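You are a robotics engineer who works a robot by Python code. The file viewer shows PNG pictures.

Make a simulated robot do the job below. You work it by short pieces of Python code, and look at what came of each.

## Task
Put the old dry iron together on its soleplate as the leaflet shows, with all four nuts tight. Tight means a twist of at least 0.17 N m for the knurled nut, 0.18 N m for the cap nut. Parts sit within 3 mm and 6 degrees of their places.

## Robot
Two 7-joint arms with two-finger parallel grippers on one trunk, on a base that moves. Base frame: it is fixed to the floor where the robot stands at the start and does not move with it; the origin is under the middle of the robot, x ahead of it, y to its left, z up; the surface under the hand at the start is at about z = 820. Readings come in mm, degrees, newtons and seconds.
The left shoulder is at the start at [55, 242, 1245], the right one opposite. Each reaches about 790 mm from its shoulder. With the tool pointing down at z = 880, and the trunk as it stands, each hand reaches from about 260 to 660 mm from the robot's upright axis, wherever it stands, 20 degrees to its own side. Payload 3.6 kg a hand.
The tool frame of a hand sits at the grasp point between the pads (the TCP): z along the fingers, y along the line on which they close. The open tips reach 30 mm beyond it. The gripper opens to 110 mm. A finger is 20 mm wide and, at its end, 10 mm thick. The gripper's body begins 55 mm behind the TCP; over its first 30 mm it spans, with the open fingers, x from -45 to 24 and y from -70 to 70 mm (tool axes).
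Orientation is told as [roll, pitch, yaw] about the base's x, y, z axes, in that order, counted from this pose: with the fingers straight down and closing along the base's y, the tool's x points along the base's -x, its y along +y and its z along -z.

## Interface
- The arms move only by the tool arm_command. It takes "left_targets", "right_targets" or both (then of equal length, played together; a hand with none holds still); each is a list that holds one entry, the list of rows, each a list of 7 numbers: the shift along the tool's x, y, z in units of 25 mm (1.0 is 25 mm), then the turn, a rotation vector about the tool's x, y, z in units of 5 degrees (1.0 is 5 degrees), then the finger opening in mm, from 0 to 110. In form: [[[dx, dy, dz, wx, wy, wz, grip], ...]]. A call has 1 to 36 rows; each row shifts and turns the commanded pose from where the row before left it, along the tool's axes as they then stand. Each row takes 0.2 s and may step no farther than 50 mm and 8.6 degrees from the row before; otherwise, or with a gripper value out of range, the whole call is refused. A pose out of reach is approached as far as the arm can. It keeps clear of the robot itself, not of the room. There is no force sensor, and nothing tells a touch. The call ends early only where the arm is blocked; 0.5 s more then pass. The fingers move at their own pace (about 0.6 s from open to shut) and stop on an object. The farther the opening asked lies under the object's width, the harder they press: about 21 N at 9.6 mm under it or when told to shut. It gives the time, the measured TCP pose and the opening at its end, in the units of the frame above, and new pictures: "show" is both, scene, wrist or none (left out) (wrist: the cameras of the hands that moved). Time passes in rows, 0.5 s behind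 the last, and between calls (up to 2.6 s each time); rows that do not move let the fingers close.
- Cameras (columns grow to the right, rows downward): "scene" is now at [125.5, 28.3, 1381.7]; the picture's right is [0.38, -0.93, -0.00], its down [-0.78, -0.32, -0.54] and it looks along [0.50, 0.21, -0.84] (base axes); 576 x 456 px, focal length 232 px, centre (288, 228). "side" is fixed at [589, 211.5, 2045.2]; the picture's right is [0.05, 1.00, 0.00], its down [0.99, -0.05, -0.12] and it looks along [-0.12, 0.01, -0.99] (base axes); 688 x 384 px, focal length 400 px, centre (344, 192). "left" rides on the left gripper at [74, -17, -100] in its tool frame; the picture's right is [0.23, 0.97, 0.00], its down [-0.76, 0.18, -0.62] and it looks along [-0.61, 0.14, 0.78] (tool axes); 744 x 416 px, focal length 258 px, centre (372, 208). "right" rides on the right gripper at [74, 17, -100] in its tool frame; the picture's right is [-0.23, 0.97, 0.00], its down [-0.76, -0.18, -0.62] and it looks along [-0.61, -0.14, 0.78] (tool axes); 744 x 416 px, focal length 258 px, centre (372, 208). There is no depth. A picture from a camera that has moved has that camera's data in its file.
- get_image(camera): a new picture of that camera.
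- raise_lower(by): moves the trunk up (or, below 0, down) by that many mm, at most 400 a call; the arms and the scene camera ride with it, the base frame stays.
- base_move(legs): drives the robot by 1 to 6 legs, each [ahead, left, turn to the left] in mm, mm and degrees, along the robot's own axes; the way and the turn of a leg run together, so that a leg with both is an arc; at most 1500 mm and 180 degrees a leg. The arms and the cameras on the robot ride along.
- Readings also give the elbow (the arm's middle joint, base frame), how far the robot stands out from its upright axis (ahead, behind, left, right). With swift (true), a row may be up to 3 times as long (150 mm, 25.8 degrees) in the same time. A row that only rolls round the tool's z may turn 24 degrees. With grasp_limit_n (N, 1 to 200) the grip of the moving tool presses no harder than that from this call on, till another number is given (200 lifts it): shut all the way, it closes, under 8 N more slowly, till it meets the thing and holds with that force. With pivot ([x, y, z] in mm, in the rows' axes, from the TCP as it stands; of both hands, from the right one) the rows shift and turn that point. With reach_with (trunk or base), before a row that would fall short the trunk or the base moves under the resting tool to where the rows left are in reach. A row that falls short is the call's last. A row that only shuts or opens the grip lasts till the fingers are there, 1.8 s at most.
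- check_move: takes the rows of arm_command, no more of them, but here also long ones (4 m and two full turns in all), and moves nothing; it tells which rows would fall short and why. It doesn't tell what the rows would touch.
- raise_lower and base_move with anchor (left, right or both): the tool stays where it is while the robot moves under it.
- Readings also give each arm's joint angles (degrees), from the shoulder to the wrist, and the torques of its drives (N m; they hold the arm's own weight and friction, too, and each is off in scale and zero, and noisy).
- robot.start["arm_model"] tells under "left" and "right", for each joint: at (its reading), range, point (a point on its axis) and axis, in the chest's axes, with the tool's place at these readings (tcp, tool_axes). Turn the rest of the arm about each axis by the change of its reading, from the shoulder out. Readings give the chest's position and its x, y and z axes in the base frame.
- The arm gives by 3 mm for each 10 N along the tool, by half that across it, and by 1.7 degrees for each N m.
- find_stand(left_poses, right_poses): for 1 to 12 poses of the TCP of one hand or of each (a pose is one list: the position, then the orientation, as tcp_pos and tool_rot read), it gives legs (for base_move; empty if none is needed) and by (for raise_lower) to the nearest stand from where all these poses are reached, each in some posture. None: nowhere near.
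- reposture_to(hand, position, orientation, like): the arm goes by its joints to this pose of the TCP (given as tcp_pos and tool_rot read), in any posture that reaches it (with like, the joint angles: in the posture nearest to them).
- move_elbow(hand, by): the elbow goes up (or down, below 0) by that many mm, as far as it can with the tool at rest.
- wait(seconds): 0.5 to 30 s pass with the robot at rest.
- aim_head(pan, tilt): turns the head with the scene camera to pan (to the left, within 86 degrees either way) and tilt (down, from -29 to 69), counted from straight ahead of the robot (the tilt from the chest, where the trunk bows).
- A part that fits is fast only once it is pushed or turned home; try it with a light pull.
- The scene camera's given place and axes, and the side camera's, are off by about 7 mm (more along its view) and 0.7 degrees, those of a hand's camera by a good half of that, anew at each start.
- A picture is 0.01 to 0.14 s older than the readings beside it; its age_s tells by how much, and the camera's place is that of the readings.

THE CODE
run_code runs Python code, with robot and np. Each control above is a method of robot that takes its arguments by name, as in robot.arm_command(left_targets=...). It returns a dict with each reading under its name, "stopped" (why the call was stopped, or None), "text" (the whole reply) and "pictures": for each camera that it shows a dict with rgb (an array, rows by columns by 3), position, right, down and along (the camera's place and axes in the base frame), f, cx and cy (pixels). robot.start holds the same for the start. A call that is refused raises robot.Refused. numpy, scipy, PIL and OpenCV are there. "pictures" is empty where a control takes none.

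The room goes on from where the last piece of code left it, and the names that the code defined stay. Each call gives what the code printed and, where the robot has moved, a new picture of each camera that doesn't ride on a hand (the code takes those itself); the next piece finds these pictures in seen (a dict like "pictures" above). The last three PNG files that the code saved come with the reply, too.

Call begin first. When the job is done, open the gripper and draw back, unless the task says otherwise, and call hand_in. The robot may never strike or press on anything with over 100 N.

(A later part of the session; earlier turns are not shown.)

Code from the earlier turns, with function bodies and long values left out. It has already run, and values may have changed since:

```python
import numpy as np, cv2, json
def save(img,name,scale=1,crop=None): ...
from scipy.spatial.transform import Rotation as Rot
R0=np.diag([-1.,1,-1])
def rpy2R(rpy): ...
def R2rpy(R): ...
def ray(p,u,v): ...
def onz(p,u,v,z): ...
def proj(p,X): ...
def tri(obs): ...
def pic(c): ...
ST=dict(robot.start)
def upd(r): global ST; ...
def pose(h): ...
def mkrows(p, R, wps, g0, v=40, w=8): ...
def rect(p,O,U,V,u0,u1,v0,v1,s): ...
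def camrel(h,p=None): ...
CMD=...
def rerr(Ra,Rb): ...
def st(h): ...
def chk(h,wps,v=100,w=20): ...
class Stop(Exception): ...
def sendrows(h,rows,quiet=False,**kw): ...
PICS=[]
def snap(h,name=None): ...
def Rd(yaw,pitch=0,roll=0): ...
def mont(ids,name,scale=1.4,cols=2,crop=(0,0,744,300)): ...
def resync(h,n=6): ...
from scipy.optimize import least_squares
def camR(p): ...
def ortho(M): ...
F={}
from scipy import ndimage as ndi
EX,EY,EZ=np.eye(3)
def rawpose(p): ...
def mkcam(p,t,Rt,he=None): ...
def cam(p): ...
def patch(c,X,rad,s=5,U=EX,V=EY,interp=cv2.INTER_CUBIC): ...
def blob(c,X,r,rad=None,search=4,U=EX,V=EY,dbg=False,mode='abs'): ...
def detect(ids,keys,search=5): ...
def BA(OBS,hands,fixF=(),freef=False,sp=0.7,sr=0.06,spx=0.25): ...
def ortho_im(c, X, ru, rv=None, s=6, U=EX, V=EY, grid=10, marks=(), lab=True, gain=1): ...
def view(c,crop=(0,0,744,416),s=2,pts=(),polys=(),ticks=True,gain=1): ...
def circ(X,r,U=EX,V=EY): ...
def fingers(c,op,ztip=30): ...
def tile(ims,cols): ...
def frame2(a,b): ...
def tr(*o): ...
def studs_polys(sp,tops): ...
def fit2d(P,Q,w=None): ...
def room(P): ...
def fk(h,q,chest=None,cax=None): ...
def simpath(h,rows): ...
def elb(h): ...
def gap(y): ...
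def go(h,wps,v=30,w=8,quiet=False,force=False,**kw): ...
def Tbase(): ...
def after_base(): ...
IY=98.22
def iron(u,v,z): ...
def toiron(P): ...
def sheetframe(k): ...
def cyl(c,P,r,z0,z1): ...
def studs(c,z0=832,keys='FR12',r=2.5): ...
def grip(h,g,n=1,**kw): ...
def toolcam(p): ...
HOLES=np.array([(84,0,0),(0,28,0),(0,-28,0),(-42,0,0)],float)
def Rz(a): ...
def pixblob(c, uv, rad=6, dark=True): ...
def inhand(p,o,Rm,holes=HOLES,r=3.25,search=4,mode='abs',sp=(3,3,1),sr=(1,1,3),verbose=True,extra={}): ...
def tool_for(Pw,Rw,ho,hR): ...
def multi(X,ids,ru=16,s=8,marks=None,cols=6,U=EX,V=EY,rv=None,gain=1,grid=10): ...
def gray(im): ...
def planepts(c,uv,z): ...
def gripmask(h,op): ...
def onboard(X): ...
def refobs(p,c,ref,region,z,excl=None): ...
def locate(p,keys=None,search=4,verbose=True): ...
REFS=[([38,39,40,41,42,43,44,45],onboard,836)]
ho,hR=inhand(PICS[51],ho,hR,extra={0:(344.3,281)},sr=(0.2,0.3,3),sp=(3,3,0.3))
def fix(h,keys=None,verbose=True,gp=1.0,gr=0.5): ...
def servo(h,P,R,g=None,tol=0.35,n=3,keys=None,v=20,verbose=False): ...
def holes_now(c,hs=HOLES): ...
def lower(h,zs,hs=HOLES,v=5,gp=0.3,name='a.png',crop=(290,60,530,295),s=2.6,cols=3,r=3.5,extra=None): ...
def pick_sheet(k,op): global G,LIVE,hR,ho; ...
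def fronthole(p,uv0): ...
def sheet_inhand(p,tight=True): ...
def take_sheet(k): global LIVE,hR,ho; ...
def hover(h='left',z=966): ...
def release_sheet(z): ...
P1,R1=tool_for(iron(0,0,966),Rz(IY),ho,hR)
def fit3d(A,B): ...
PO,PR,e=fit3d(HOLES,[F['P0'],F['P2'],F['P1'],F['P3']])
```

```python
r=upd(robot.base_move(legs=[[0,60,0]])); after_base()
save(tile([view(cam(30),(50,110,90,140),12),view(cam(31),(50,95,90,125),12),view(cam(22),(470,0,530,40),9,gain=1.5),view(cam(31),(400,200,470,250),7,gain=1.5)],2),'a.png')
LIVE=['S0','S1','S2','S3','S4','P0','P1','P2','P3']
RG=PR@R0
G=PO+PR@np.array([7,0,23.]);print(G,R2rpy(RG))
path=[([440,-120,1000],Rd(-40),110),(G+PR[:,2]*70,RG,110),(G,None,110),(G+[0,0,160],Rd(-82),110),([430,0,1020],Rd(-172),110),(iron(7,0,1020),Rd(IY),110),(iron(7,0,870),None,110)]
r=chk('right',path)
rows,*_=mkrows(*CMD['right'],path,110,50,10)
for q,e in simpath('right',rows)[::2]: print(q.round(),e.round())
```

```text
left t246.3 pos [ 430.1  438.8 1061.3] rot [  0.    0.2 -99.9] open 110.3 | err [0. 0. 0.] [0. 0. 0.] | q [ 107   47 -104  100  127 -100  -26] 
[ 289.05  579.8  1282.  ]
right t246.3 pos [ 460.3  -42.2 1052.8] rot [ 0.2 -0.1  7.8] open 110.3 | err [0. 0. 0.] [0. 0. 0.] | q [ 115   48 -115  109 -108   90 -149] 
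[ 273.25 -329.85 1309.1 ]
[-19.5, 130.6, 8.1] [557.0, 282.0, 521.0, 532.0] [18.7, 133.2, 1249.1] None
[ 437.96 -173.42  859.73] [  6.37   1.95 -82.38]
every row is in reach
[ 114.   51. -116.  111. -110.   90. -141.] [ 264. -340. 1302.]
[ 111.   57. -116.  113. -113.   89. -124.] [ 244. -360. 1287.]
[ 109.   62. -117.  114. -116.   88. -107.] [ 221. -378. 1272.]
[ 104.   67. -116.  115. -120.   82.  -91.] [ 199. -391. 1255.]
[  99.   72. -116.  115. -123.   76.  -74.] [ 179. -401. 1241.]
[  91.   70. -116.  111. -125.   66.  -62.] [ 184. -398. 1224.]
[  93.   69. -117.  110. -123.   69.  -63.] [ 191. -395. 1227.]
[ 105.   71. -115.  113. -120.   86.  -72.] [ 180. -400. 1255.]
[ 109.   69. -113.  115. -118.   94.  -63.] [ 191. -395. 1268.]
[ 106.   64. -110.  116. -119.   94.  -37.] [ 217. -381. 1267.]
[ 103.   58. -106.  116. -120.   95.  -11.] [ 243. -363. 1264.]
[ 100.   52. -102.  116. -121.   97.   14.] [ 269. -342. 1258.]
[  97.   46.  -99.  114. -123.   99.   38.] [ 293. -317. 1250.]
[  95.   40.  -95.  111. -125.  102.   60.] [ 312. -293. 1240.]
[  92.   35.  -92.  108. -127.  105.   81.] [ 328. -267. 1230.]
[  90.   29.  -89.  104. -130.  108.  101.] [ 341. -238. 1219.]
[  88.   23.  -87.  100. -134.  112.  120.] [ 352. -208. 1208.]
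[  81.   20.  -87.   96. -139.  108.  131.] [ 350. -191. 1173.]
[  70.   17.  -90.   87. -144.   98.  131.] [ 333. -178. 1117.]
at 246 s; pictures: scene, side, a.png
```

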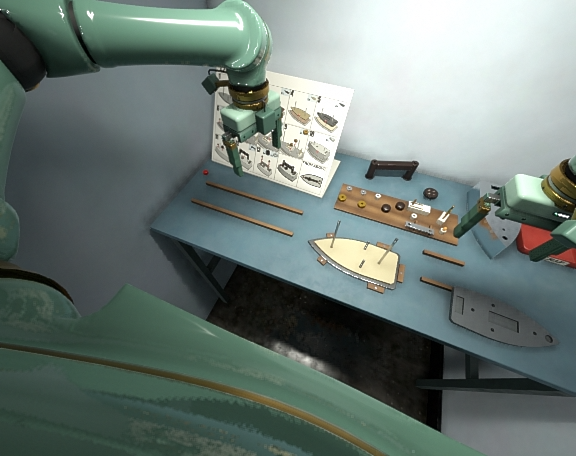

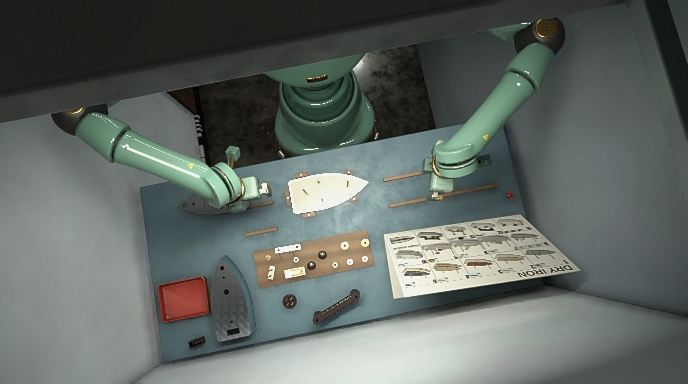

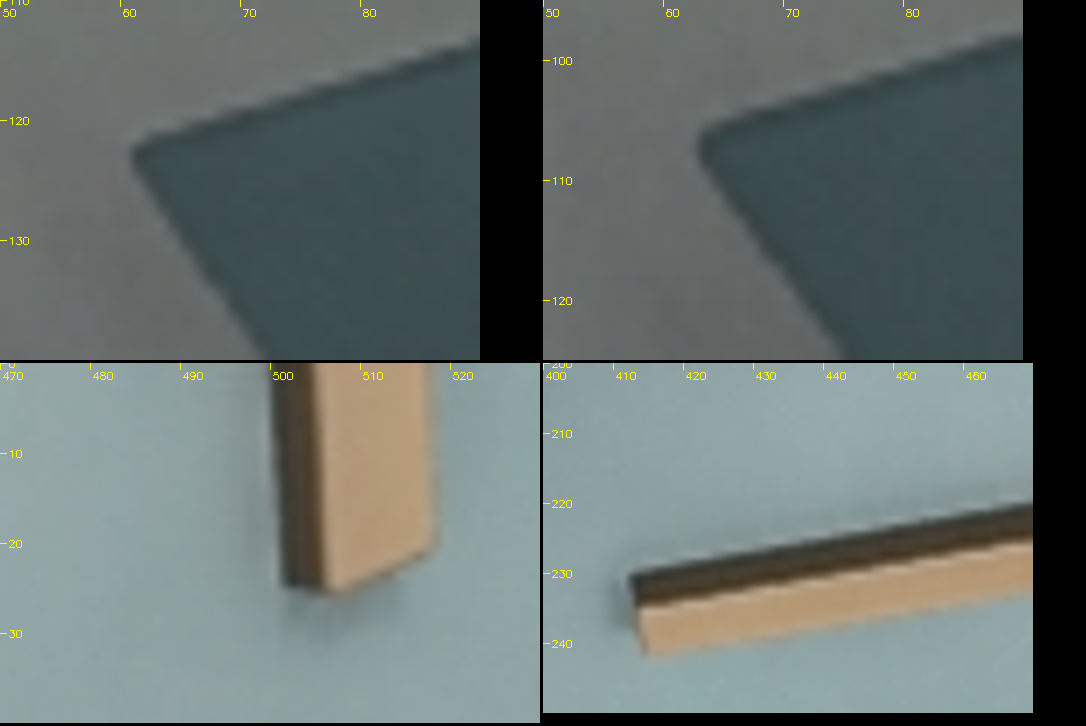

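```python
tr((22,501.3,24.8),(31,412,230.2));tr((22,506.3,26),(31,413,235.2))
go('right',[([440,0,1040],Rd(-100),110),([430,60,1030],Rd(-190),110),(iron(7,0,1020),Rd(IY),110)])
fix('right',gp=1,gr=0.7)
idsR=[]
for z in (1015,990,960,930,900,878):
    go('right',[(iron(7,0,z),Rd(IY),110,10),(None,None,110)],quiet=True)
    c=fix('right',gp=0.4,gr=0.3); idsR.append(c['id']); print('   ->',toiron(c['t']),rerr(c['R'],Rd(IY)))
REFS.append((idsR,onboard,836))
save(tile([view(cam(i),(290,40,480,290),3.2,polys=studs(cam(i),837.5),gain=1.3) for i in idsR[1::2]],3),'a.png')
mont(idsR,'b.png',1.2,2)
go('right',[(iron(7,0,1020),Rd(IY),110,20)])
```

```text
[548.34 -95.55 821.07] res 0.4
[548.32 -95.69 831.33] res 0.2
right t253.8 pos [ 433.6  145.8 1020.7] rot [-0.2  0.2 98.1] open 110.3 | err [1.75 0.52 0.7 ] [-0.17 -0.23 -0.12] | q [  84   20  -81   98 -141  118  126] 
  pic 113 feats ['S0', 'S2', 'S3', 'S4'] 0 corr [-0.46  0.26  0.03  0.01  0.01  0.01] med 0.04 | tool [ 433.31  146.14 1020.56] [-0.18  0.16 98.11] vs cmd [1.46 0.86 0.56]
  pic 114 feats ['S0', 'S2', 'S4'] 0 corr [ 0.57 -0.05 -0.98 -0.   -0.01  0.01] med 0.02 | tool [ 431.37  144.53 1015.16] [-0.13  0.05 98.35] vs cmd [-0.48 -0.75  0.16]
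   -> [   6.33    0.58 1015.16] [-0.03 -0.14  0.13]
  pic 115 feats ['S0', 'S2', 'S3', 'S4'] 0 corr [ 0.57 -0.72  0.24 -0.01 -0.01  0.02] med 0.07 | tool [431.28 144.88 989.4 ] [ 0.02 -0.17 98.33] vs cmd [-0.57 -0.4  -0.6 ]
   -> [  6.69   0.62 989.4 ] [0.16 0.04 0.11]
  pic 116 feats ['S0', 'S2', 'S3', 'S4'] 0 corr [ 0.01  0.51  0.24  0.02  0.   -0.01] med 0.09 | tool [431.83 145.88 960.29] [ 0.27 -0.3  98.31] vs cmd [-0.02  0.6   0.29]
   -> [  7.6   -0.07 960.29] [0.26 0.32 0.1 ]
  pic 117 feats ['S0', 'S2', 'S3', 'S4'] 0 corr [-0.28 -0.    0.96  0.02  0.01 -0.01] med 0.08 | tool [431.31 145.48 929.27] [ 0.05  0.12 98.3 ] vs cmd [-0.54  0.2  -0.73]
   -> [  7.27   0.51 929.27] [-0.12  0.03  0.08]
  pic 118 feats ['S0', 'S2', 'S4'] 0 corr [ 0.26 -0.48 -0.33  0.01  0.01 -0.01] med 0.13 | tool [432.41 146.05 899.78] [ 0.04  0.12 98.28] vs cmd [ 0.56  0.77 -0.22]
   -> [  7.68  -0.67 899.78] [-0.13  0.02  0.06]
  pic 119 feats ['S0', 'S4'] 0 corr [ 0.28 -0.21 -0.06 -0.   -0.    0.01] med 0.01 | tool [432.21 145.16 877.79] [ 0.    0.16 98.3 ] vs cmd [ 0.36 -0.12 -0.21]
   -> [  6.83  -0.34 877.79] [-0.16 -0.02  0.08]
right t261.8 pos [ 431.6  145.  1020.1] rot [ 0.   0.1 98.3] open 110.3 | err [-0.25 -0.28  0.1 ] [-0.1  -0.01  0.08] | q [  86   20  -84   98 -137  116  128]
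at 262 s; pictures: scene, side, a.png, b.png
```

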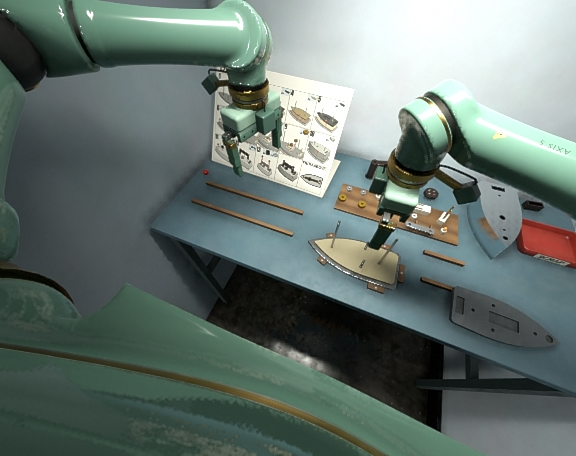

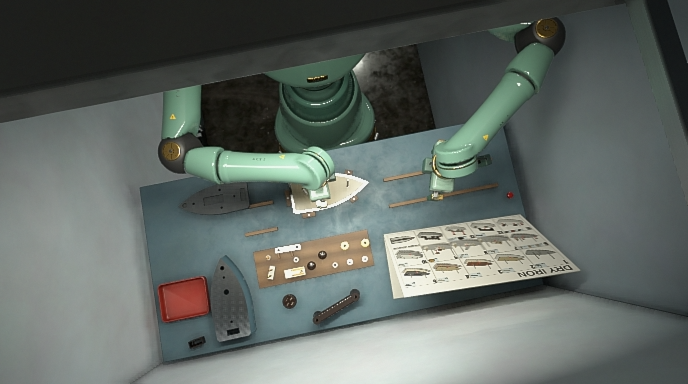

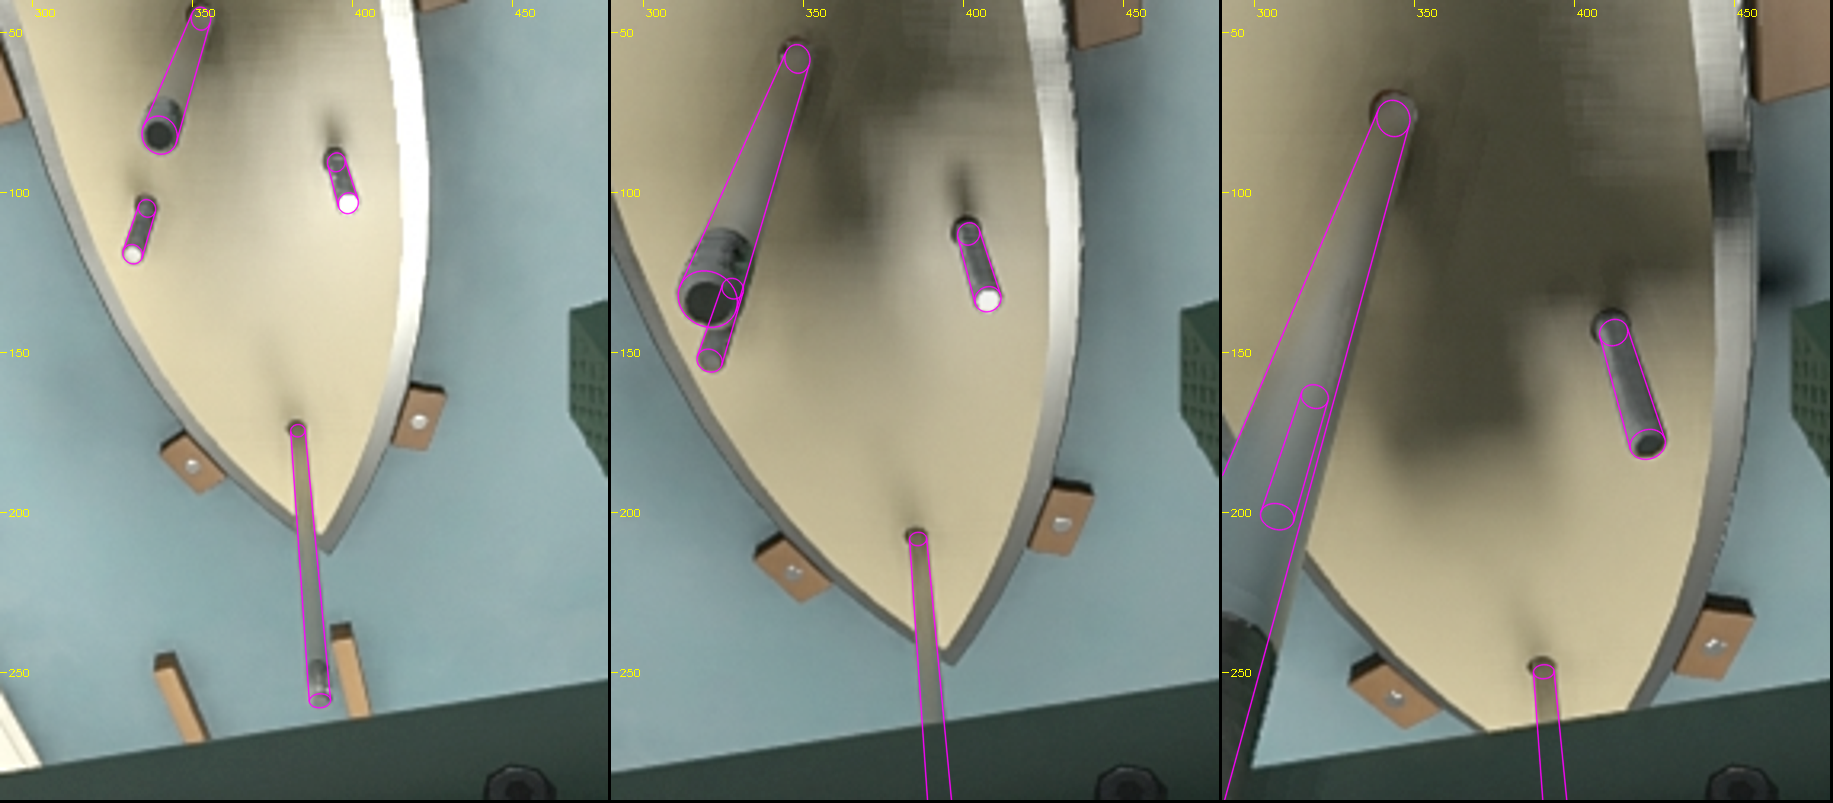

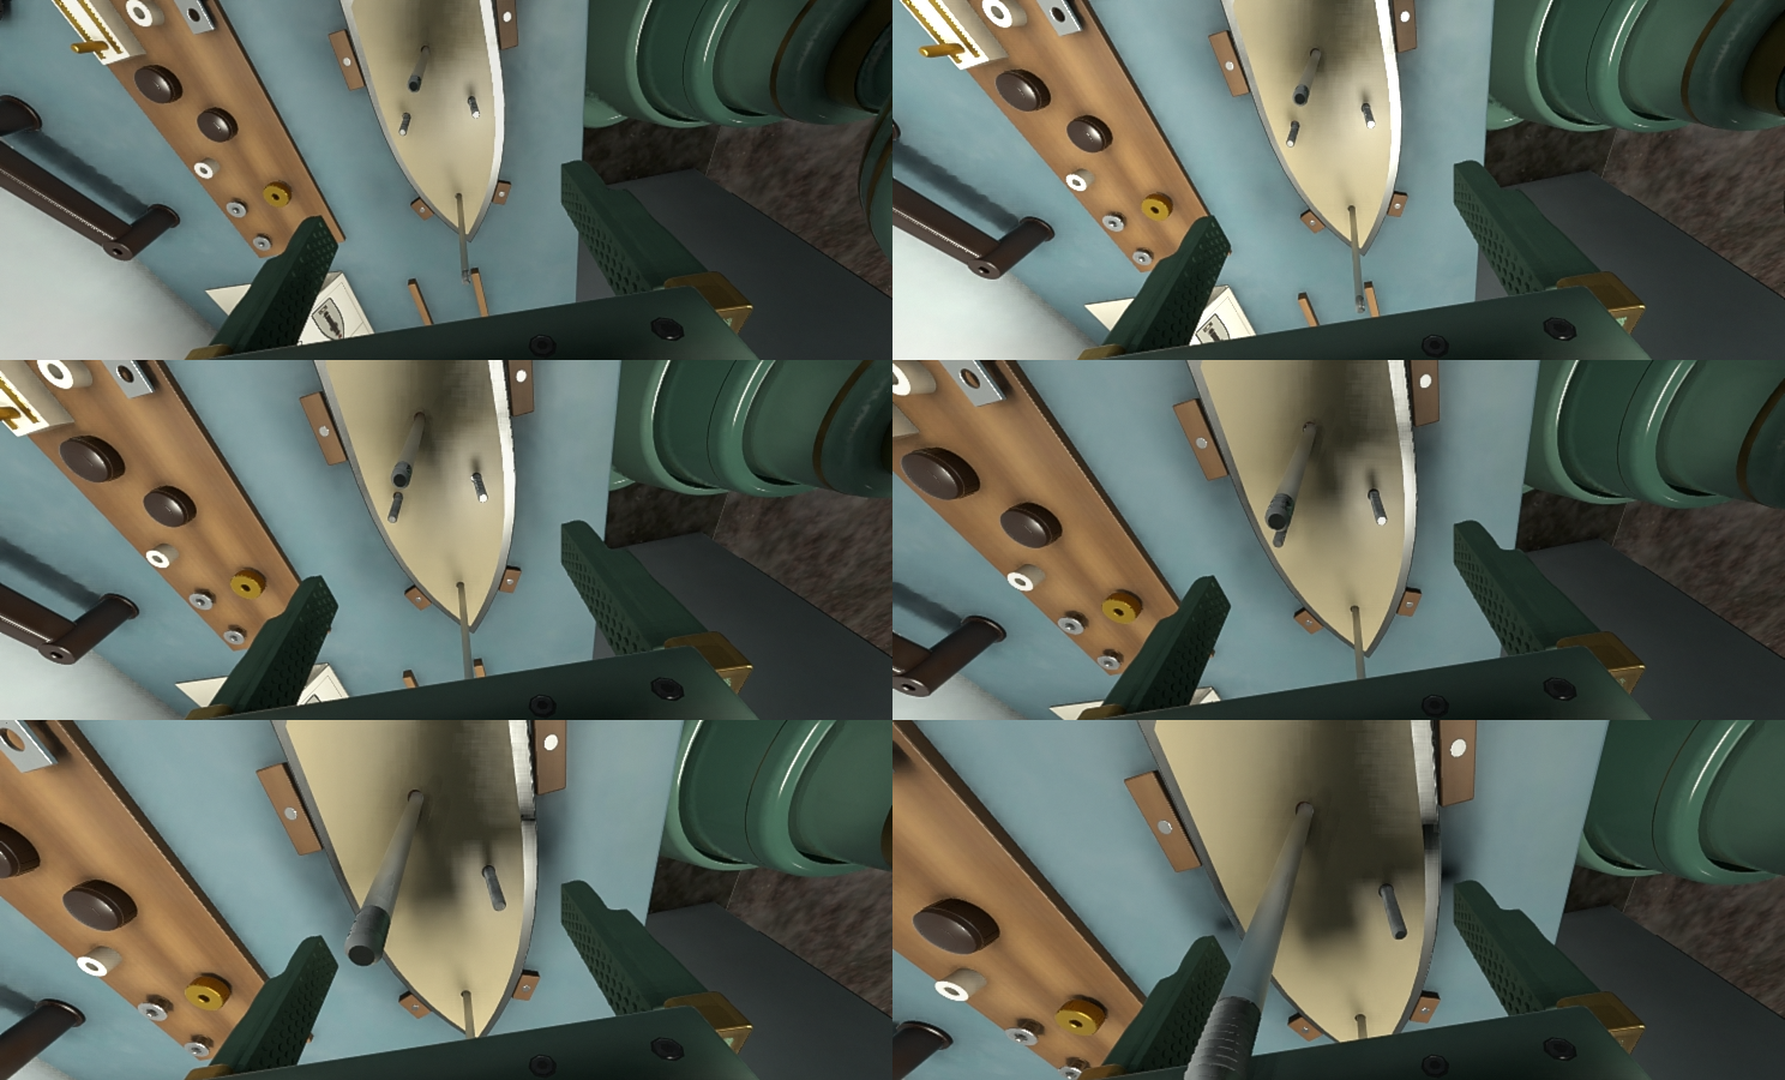

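```python
go('right',[([430,60,1030],Rd(-190),104),([440,-60,1020],Rd(-110),104),(G+PR[:,2]*90,RG,104)])
c=fix('right',gp=1,gr=0.7)
c=servo('right',G+PR[:,2]*18,RG,tol=0.7,n=2,verbose=True)
go('right',[(G+PR[:,2]*0.3,RG,104,4),(None,None,104)]); c=fix('right',gp=0.5)
ho,hR=c['R'].T@(PO-c['t']),c['R'].T@PR; print(ho,Rot.from_matrix(R0@hR).as_euler('xyz',degrees=True))
save(view(c,(150,0,600,300),3,polys=fingers(c,104)+[circ(F['P'+str(i)],3.5) for i in range(4)],gain=1.7),'a.png')
```

```text
right t267.0 pos [ 427.2 -178.9  950.1] rot [  6.4   2.2 -82.1] open 104.2 | err [-1.27 -1.13  0.98] [ 0.25 -0.    0.28] | q [  98   76 -114  117 -124   76  -67] 
   elbow gap 87 pred 86
  pic 120 feats ['P0', 'P1', 'P2', 'P3'] 0 corr [ 0.24 -0.16 -0.4   0.    0.    0.02] med 0.06 | tool [ 427.39 -179.04  949.87] [  6.39   2.23 -82.13] vs cmd [-1.08 -1.28  0.75]
   elbow gap 100 pred 99
  pic 121 feats ['P0', 'P1', 'P2', 'P3'] 0 corr [-0.02 -0.37 -0.11  0.    0.    0.02] med 0.02 | tool [ 436.16 -172.96  877.84] [  6.19   1.87 -82.59] vs cmd [0.1  1.32 0.23]
   servo 121 [0.1  1.32 0.23] [-0.11  0.17 -0.2 ]
  pic 122 feats ['P0', 'P1', 'P2', 'P3'] 0 corr [ 0.46  0.51  0.47  0.   -0.    0.01] med 0.04 | tool [ 436.23 -174.44  877.43] [  6.17   1.85 -82.6 ] vs cmd [ 0.17 -0.16 -0.18]
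   servo 122 [ 0.17 -0.16 -0.18] [-0.13  0.18 -0.21]
right t270.3 pos [ 437.5 -174.1  859.1] rot [  6.2   1.8 -82.6] open 104.2 | err [-0.42 -0.67 -0.93] [-0.17  0.14 -0.21] | q [  86   66 -117  106 -125   60  -59] 
  pic 123 feats ['P1', 'P2', 'P3'] 0 corr [ 0.71  0.08  0.81 -0.    0.    0.01] med 0.03 | tool [ 438.64 -173.38  860.27] [  6.19   1.84 -82.63] vs cmd [0.71 0.05 0.25]
[ 7.09 -0.7  23.45] [0.16 0.14 0.23]
at 270 s; pictures: scene, side, a.png
```

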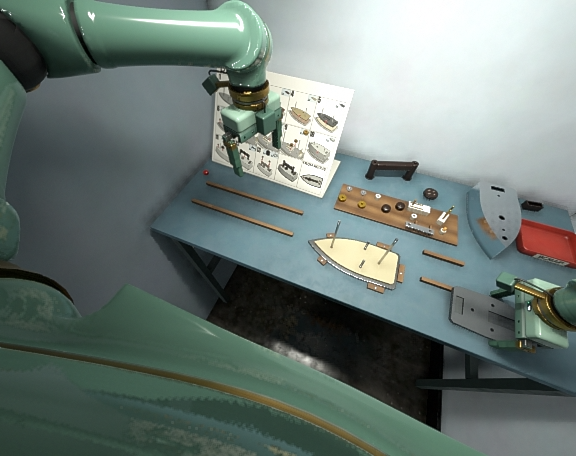

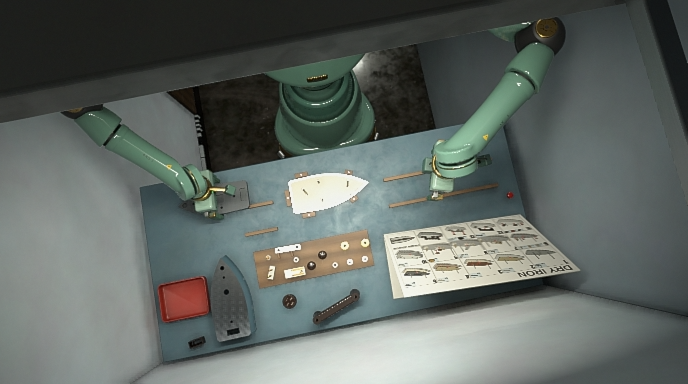

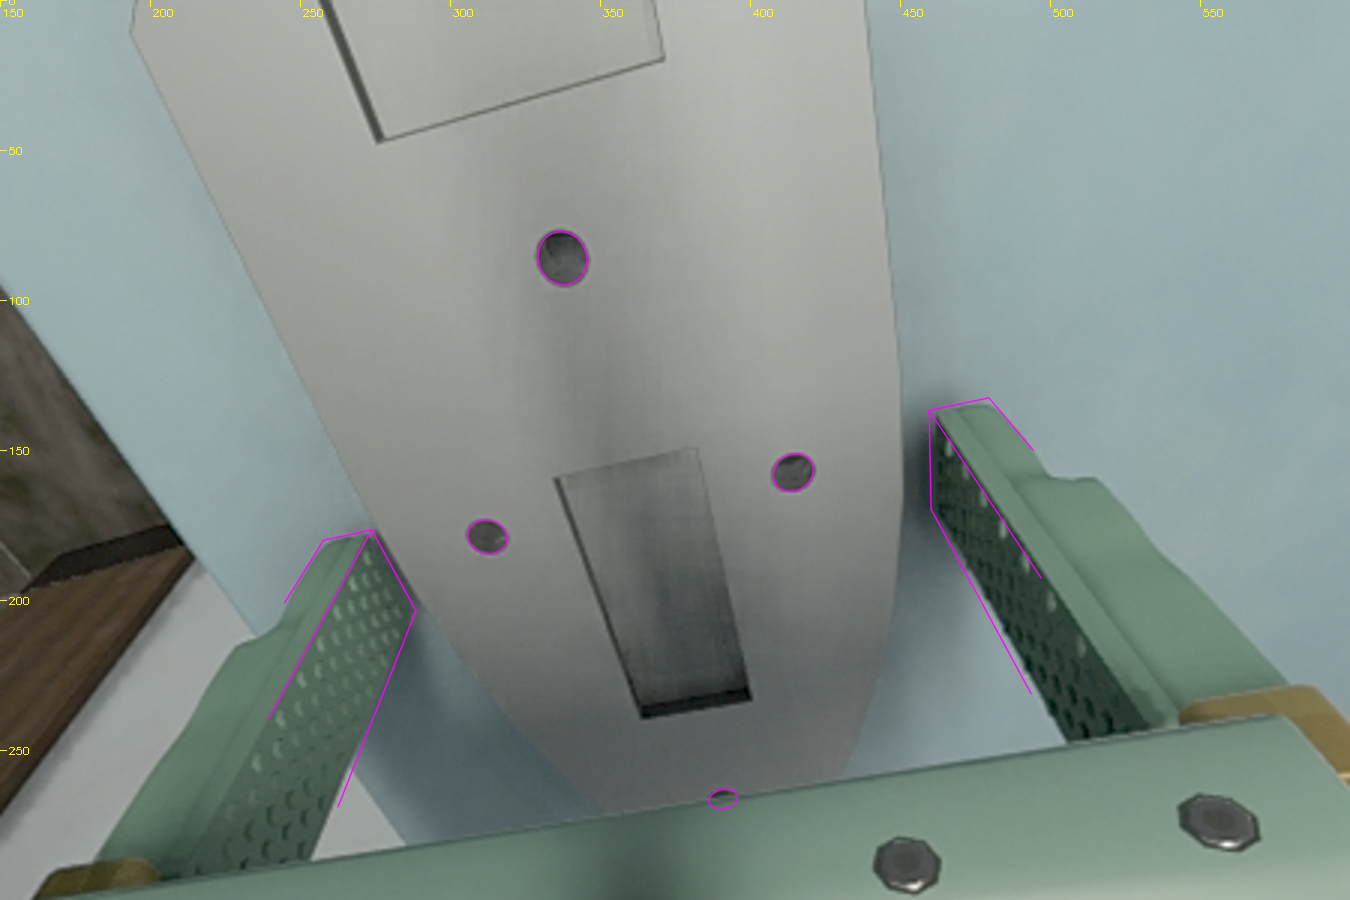

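```python
def track(pref,o,Rm,p,pts,guess=None,win=15,sp=(3,3,3),sr=(3,3,3),verbose=True,show=None):
    # pts: part-frame points. pref shows the part at (o,Rm) in tool axes
    cr=toolcam(pref);c=toolcam(p);o0,R1=guess or (o,Rm)
    u0=proj(cr,o+pts@Rm.T).astype(np.float32)-0.5;u1=proj(c,o0+pts@R1.T).astype(np.float32)-0.5
    q,s1,_=cv2.calcOpticalFlowPyrLK(gray(pref['rgb']),gray(p['rgb']),u0[:,None],u1[:,None].copy(),winSize=(win,win),maxLevel=1,criteria=(3,40,0.005),flags=cv2.OPTFLOW_USE_INITIAL_FLOW)
    q=q[:,0].astype(float)+0.5;ok=s1.ravel()>0
    f=lambda x:(o0+x[:3],Rot.from_rotvec(np.radians(x[3:])).as_matrix()@R1)
    def res(x):
        a,b=f(x);return np.r_[((proj(c,a+pts[ok]@b.T)-q[ok])/0.25).ravel(),x[:3]/np.array(sp),x[3:]/np.array(sr)]
    s=least_squares(res,np.zeros(6),loss='soft_l1');a,b=f(s.x)
    if verbose: print('   track o',a,'rpy',Rot.from_matrix(R0@b).as_euler('xyz',degrees=True),'res',np.abs(proj(c,a+pts@b.T)-q).max(1).round(1))
    return a,b
PPTS=np.array([(0,28,0),(0,-28,0),(-42,0,0),(52.3,12.7,0),(52.3,-12.7,0),(-9,-12.7,0),(-60.7,19.7,0),(-60.7,-19.7,0)],float)
def plate_polys(c,o,Rm):
    T=lambda q:c['t']+c['R']@(o+Rm@np.array(q,float))
    A=c['R']@Rm
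    return [circ(T(H),3.5,A[:,0],A[:,1]) for H in HOLES]+[np.array([T((u,v,0)) for u,v in [(-9,12.7),(52.3,12.7),(52.3,-12.7),(-9,-12.7),(-9,12.7)]]),np.array([T((u,v,0)) for u,v in [(-78.3,19.7),(-60.7,19.7),(-60.7,-19.7),(-78.3,-19.7),(-78.3,19.7)]])]
pref,po,pR=PICS[-1],ho.copy(),hR.copy()
go('right',[(G-PR[:,2]*0.3,RG,104,4),(None,None,104)],quiet=True)
grip('right',97);grip('right',80,2)
LIVE=['S0','S1','S2','S3','S4']
ho,hR=track(pref,po,pR,snap('right'),PPTS)
tau0=np.array(ST['right_joint torques'])
go('right',[(G+[0,0,14],RG,None,3),(None,None,None)])
p=snap('right');ho,hR=track(pref,po,pR,p,PPTS,(ho,hR))
print(np.array(ST['right_joint torques'])-tau0)
upd(robot.wait(seconds=1.5))
p=snap('right');ho,hR=track(pref,po,pR,p,PPTS,(ho,hR))
c=toolcam(p);save(view(c,(150,0,600,300),3,polys=plate_polys(c,ho,hR),gain=1.7),'a.png')
```

```text
grip 97 -> 97.2
   grip 80 -> 93.2
   track o [ 7.2   0.13 22.56] rpy [ 0.03  0.04 -0.08] res [0.  0.  0.1 0.  0.1 0.1 0.1 0.1]
right t274.2 pos [ 438.2 -174.1  873. ] rot [  6.3   1.9 -82.2] open 93.3 | err [ 0.24 -0.68 -0.73] [-0.06  0.06  0.18] | q [  88   68 -116  108 -125   63  -60] 
   track o [ 6.97  0.17 23.07] rpy [ 0.06  6.7  -0.1 ] res [0.2 0.  0.6 0.  0.1 0.3 0.3 0.2]
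[ 2.9  -0.5   3.02 -0.04 -0.12 -0.41 -0.05]
   track o [ 6.98  0.17 23.08] rpy [ 0.04  6.6  -0.1 ] res [0.2 0.  0.6 0.  0.1 0.3 0.3 0.2]
at 276 s; pictures: scene, side, a.png
```

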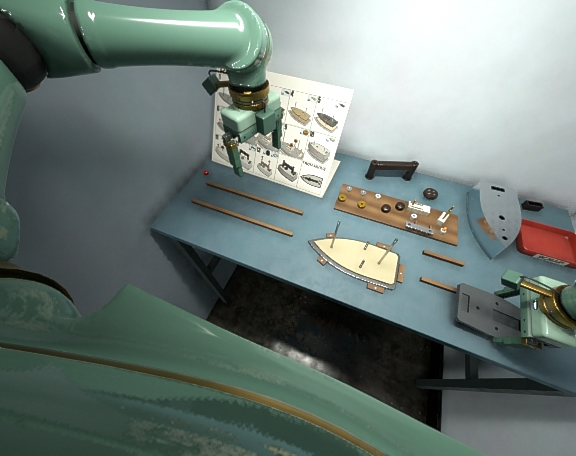

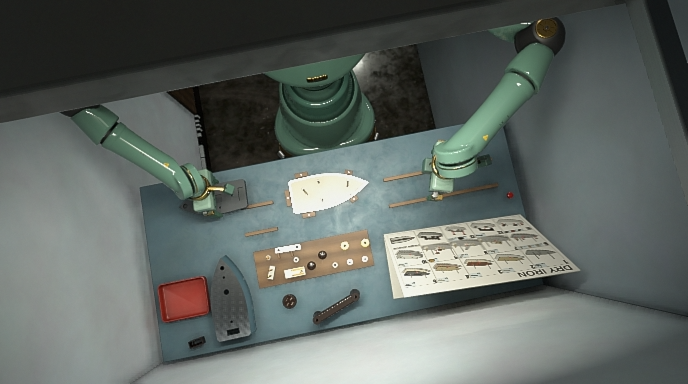

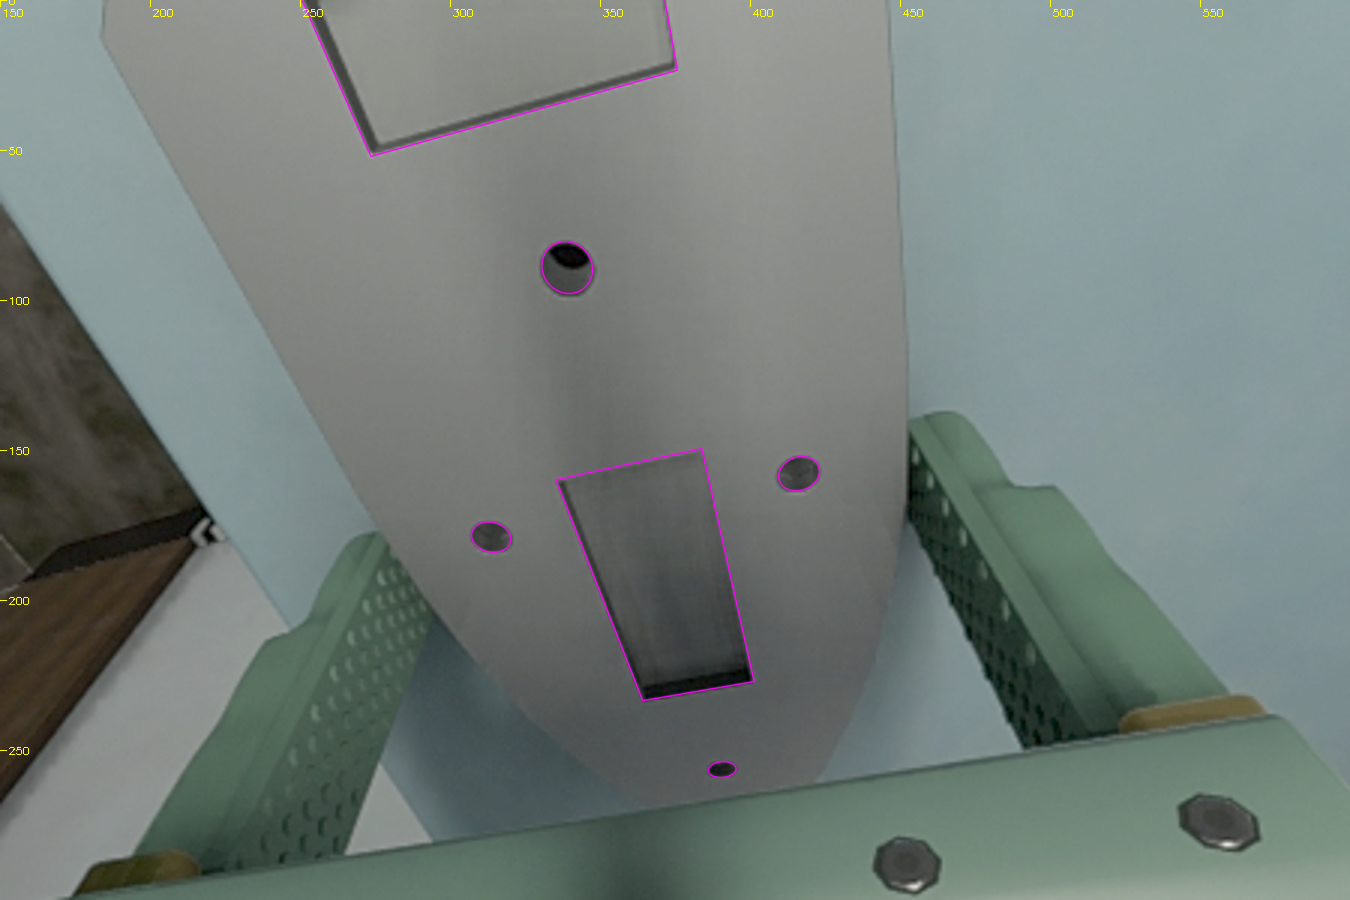

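```python
OU=np.array([-85,-79,-60,-40,-20,-10,0,10,20,30,40,50,60,70,80,90,100,110,120,130,132.]);OW=np.array([38,44,45,46,46.9,47,46.8,46,45,43.5,41.5,39.3,36.5,33.2,29.5,25,20,14.5,8.5,1.5,0])
uu=np.arange(-85,132,0.1);ww=2*np.interp(uu,OU,OW);A=ww.sum()*0.1;M=(uu*ww).sum()*0.1
pk=[(61.3*25.4*0.3,21.6),(17.6*39.4*0.3,-69.5),(170*0.4,110.7),(38,84),(38,-42),(76,0)]
print('COM plain',M/A,'with pockets',(M-sum(a*u for a,u in pk))/(A-sum(a for a,u in pk)))
go('right',[(G+[0,0,3],RG,None,3),(G+[0,0,-0.3],RG,None,1.5),(None,None,None)])
p=snap('right');ho,hR=track(pref,po,pR,p,PPTS)
grip('right',97);grip('right',104)
p=snap('right');ho,hR=track(pref,po,pR,p,PPTS,(ho,hR))
c=cam(p);PO2,PR2=c['t']+c['R']@ho,c['R']@hR;print(PO2-PO,rerr(PR2,PR))
```

```text
COM plain 5.098095454030143 with pockets 5.085322915246958
right t277.4 pos [ 438.5 -175.   859.6] rot [  6.6   1.9 -82.2] open 93.2 | err [ 0.54 -1.58  0.17] [-0.02 -0.24  0.17] | q [  86   67 -116  106 -126   61  -59] 
   track o [ 7.27  0.14 23.24] rpy [-0.05  0.25 -0.07] res [0.1 0.  0.1 0.  0.1 0.1 0.1 0. ]
   grip 97 -> 97.2
   grip 104 -> 104.2
   track o [ 6.77  0.87 22.28] rpy [ 0.1   0.24 -0.07] res [0.1 0.  0.  0.1 0.1 0.1 0.1 0. ]
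[ 0.51 -0.71 -0.85] [ 0.17 -0.02  0.16]
at 279 s; pictures: scene, side
```

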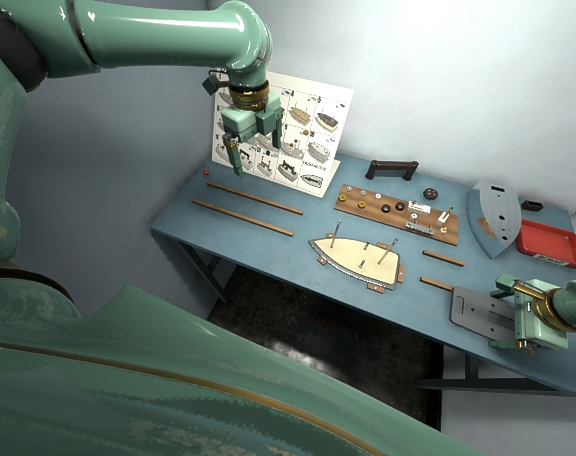

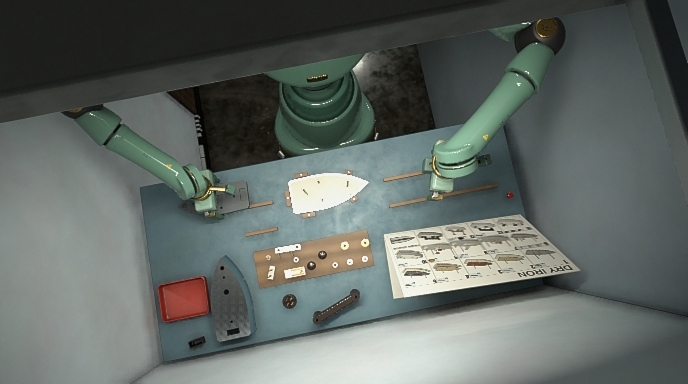

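```python
t,R=CMD['right']
G2=t+R@np.array([-(14.8-ho[0]),ho[1],0])
go('right',[(t+[0,0,2],None,104,4),(G2+[0,0,2],None,104,4),(G2,None,104,2),(None,None,104)])
p=snap('right');ho,hR=track(pref,po,pR,p,PPTS,(np.array([14.8,0,22.5]),hR),win=21)
grip('right',96);grip('right',78,2)
p=snap('right');ho,hR=track(pref,po,pR,p,PPTS,(ho,hR))
go('right',[(G2+[0,0,14],RG,None,3),(None,None,None)])
p=snap('right');ho,hR=track(pref,po,pR,p,PPTS,(ho,hR))
upd(robot.wait(seconds=1.5))
p=snap('right');ho,hR=track(pref,po,pR,p,PPTS,(ho,hR))
c=toolcam(p);save(view(c,(150,0,600,300),3,polys=plate_polys(c,ho,hR),gain=1.7),'a.png')
```

```text
right t280.0 pos [ 438.4 -181.8  858.5] rot [  6.3   1.9 -82.2] open 104.2 | err [-1.48 -0.54 -0.75] [-0.06  0.06  0.18] | q [  86   68 -116  105 -125   60  -61] 
   track o [14.63  0.49 22.92] rpy [ 0.18 -0.21  0.07] res [ 0.4  0.1  0.4  0.   0.2  0.2 11.8  0.3]
   grip 96 -> 96.5
   grip 78 -> 92.7
   track o [14.56  0.03 23.13] rpy [ 0.03 -0.28  0.09] res [ 0.4  0.1  0.3  0.   0.1  0.1 17.7  0.4]
right t282.8 pos [ 438.7 -182.1  873.5] rot [  6.5   1.9 -82.3] open 92.7 | err [-1.18 -0.84  0.25] [-0.04 -0.14  0.08] | q [  88   69 -116  107 -125   62  -62] 
   elbow gap 97 pred 100
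   track o [14.07 -0.37 24.13] rpy [ 0.6  -0.61  0.46] res [ 1.3  0.3  1.8  0.1  0.1  0.2 16.6  2.6]
   track o [14.07 -0.39 24.14] rpy [ 0.65 -0.66  0.47] res [ 1.3  0.3  1.8  0.2  0.2  0.3 18.3  2.6]
at 284 s; pictures: scene, side, a.png
```

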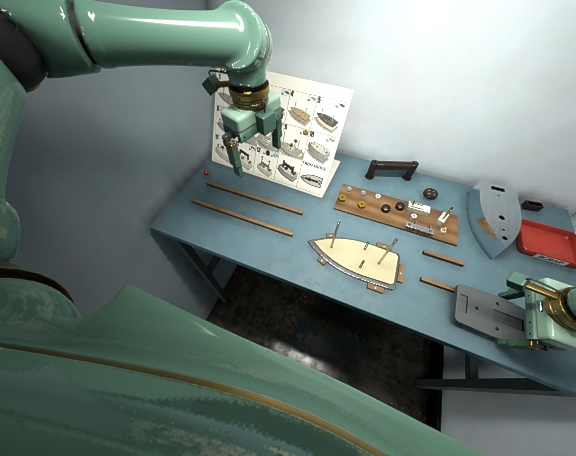

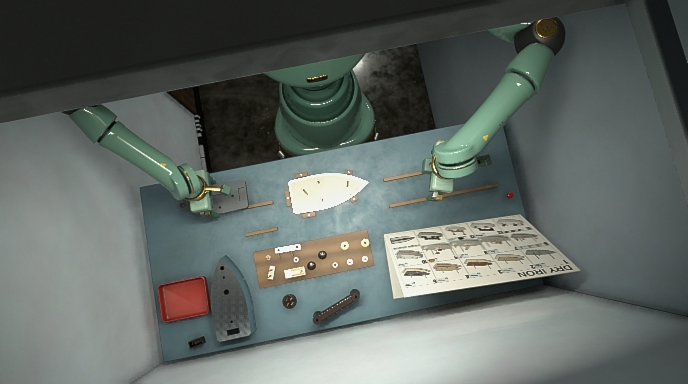

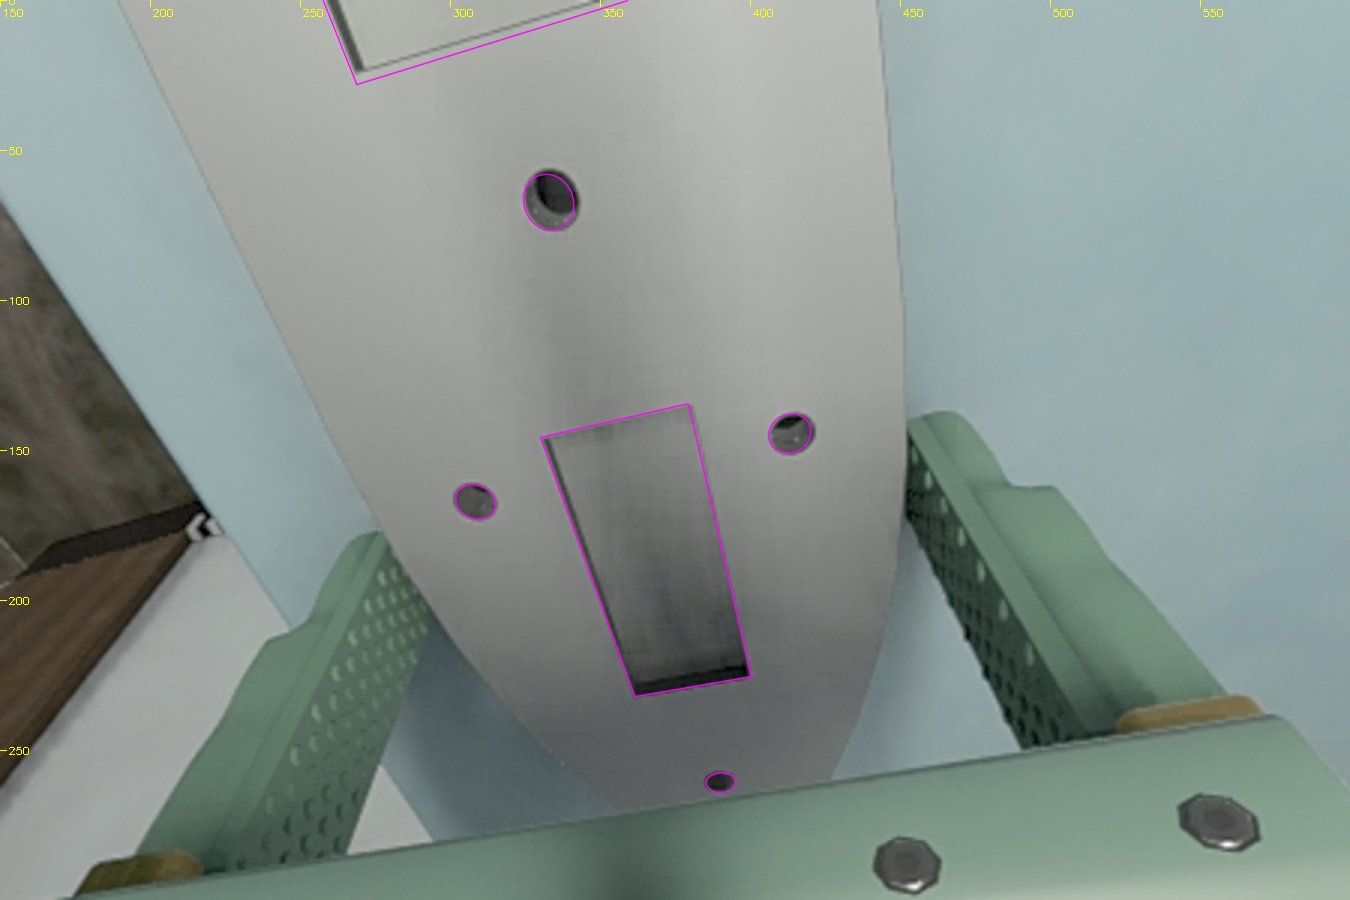

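```python
def samp(img,uv):
    return ndi.map_coordinates(img,[uv[...,1]-0.5,uv[...,0]-0.5],order=3,mode='nearest')
def edgefit(c,o,Rm,circles=(),lines=(),rng=(1.6,0.9,0.7),sp=(3,3,3),sr=(3,3,3),chan=None,verbose=True,freer=True,mask=None,ming=6,extra=()):
    # circles: (centre(3), r, polarity[, a0,a1]); polarity +1: brighter outside, -1: brighter inside, 0 either. lines: (A,B,normal,polarity)
    rgb=c['rgb'].astype(float); img=rgb.mean(2) if chan is None else rgb@np.array(chan,float)
    P=[];N=[];pol=[];ci=[]
    for j,cc in enumerate(circles):
        a=np.radians(np.linspace(cc[3],cc[4],20) if len(cc)>3 else np.arange(0,360,15)); n=np.stack([np.cos(a),np.sin(a),0*a],1)
        P+=list(np.array(cc[0])+n*cc[1]);N+=list(n);pol+=[cc[2]]*len(a);ci+=[j]*len(a)
    for A,B,n,pl in lines:
        A,B=np.array(A,float),np.array(B,float);m=max(3,int(np.linalg.norm(B-A)/2.5))
        P+=[A+(B-A)*f for f in np.linspace(0.1,0.9,m)];N+=[np.array(n,float)]*m;pol+=[pl]*m;ci+=[-1]*m
    P,N,pol,ci=np.array(P),np.array(N),np.array(pol),np.array(ci); nc=len(circles)
    x=np.zeros(6+nc)
    f=lambda x:(o+x[:3],Rot.from_rotvec(np.radians(x[3:6])).as_matrix()@Rm)
    PP=lambda x:P+N*np.r_[x[6:],0][ci][:,None]
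    for rg in rng:
        a,b=f(x);s_=np.arange(-rg,rg+1e-6,0.05)
        uv=proj(c,a+(PP(x)[:,None]+N[:,None]*s_[None,:,None])@b.T)
        pr=samp(img,uv);step=np.linalg.norm(uv[:,1]-uv[:,0],axis=1)
        g=ndi.gaussian_filter1d(pr,2,axis=1,order=1,mode='nearest')/0.05
        g=np.where(pol[:,None]==0,np.abs(g),g*pol[:,None]);k=g.argmax(1);gm=g.max(1)
        q=uv[np.arange(len(k)),k]
        ok=(k>0)&(k<len(s_)-1)&(gm>ming)&(q[:,0]>2)&(q[:,0]<742)&(q[:,1]>2)&(q[:,1]<414)
        if mask is not None: ok&=mask(q)
        tg=np.cross(EZ,N); e1=proj(c,a+(PP(x)+tg*0.1)@b.T)-proj(c,a+PP(x)@b.T); e1/=np.linalg.norm(e1,axis=1)[:,None]; n2=np.stack([e1[:,1],-e1[:,0]],1)
        def res(x):
            a,b=f(x);return np.r_[(((proj(c,a+PP(x)@b.T)-q)*n2).sum(1)/0.3)[ok],x[:3]/np.array(sp),x[3:6]/np.array(sr),x[6:]/(0.3 if freer else 0.01),[v for X,u in extra for v in (proj(c,a+b@np.array(X,float))-np.array(u))/0.2]]
        s=least_squares(res,x,loss='cauchy');x=s.x
    a,b=f(x)
    if verbose: print('   edgefit o',a,'rpy',Rot.from_matrix(R0@b if b[2,2]<0 else b).as_euler('xyz',degrees=True),'dr',x[6:],'n',ok.sum(),'/',len(ok),'med',np.median(np.abs(s.fun[:ok.sum()])).round(2)*0.3)
    return a,b
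def abovebody(h):
    if h=='left': return lambda q:q[:,1]<279.5+(q[:,0]-307)*0.123-1.5
    return lambda q:q[:,1]<271.5-(q[:,0]-350)*0.15-1.5
PC=[(H,3.6,1) for H in HOLES]
PL=[((52.3,-12.7,0),(52.3,12.7,0),(1,0,0),1),((-9,-12.7,0),(52.3,-12.7,0),(0,-1,0),1)]
def plate_fit(p,**kw): return edgefit(toolcam(p),ho,hR,PC,PL,mask=abovebody('right'),**kw)
edgefit(toolcam(pref),po,pR,PC,PL,mask=abovebody('right'))
ho,hR=np.array([14.56,0,23.3]),R0.copy()
for i in (-3,-2,-1): a,b=plate_fit(PICS[i])
ho,hR=a,b
go('right',[(G2+[0,0,40],None,None,5),(G2+[0,10,70],Rd(-82.3),None,8)],w=1.5)
p=snap('right');ho,hR=plate_fit(p)
c=toolcam(p);save(view(c,(150,0,600,300),3,polys=plate_polys(c,ho,hR),gain=1.7),'a.png')
```

```text
edgefit o [ 6.78 -0.77 23.92] rpy [ 0.39 -0.26  0.31] dr [0.44 0.14 0.15 0.23] n 109 / 130 med 0.087
   edgefit o [14.37  0.02 23.31] rpy [ 0.17 -0.15 -0.03] dr [-0.04  0.17  0.15  0.24] n 129 / 130 med 0.096
   edgefit o [14.39  0.04 23.2 ] rpy [ 0.27  0.01 -0.01] dr [-0.03  0.14  0.14  0.23] n 129 / 130 med 0.10200000000000001
   edgefit o [14.39  0.04 23.19] rpy [ 0.25  0.   -0.  ] dr [-0.    0.14  0.13  0.23] n 129 / 130 med 0.10200000000000001
right t286.8 pos [ 439.8 -171.7  928. ] rot [  0.    0.3 -82.2] open 92.7 | err [-0.08 -0.44 -1.25] [0.3  0.04 0.1 ] | q [  98   67 -117  109 -119   78  -69] 
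   edgefit o [14.38  0.06 23.3 ] rpy [ 0.31 -0.06  0.  ] dr [-0.    0.15  0.19  0.23] n 129 / 130 med 0.096
at 287 s; pictures: scene, side, a.png
```

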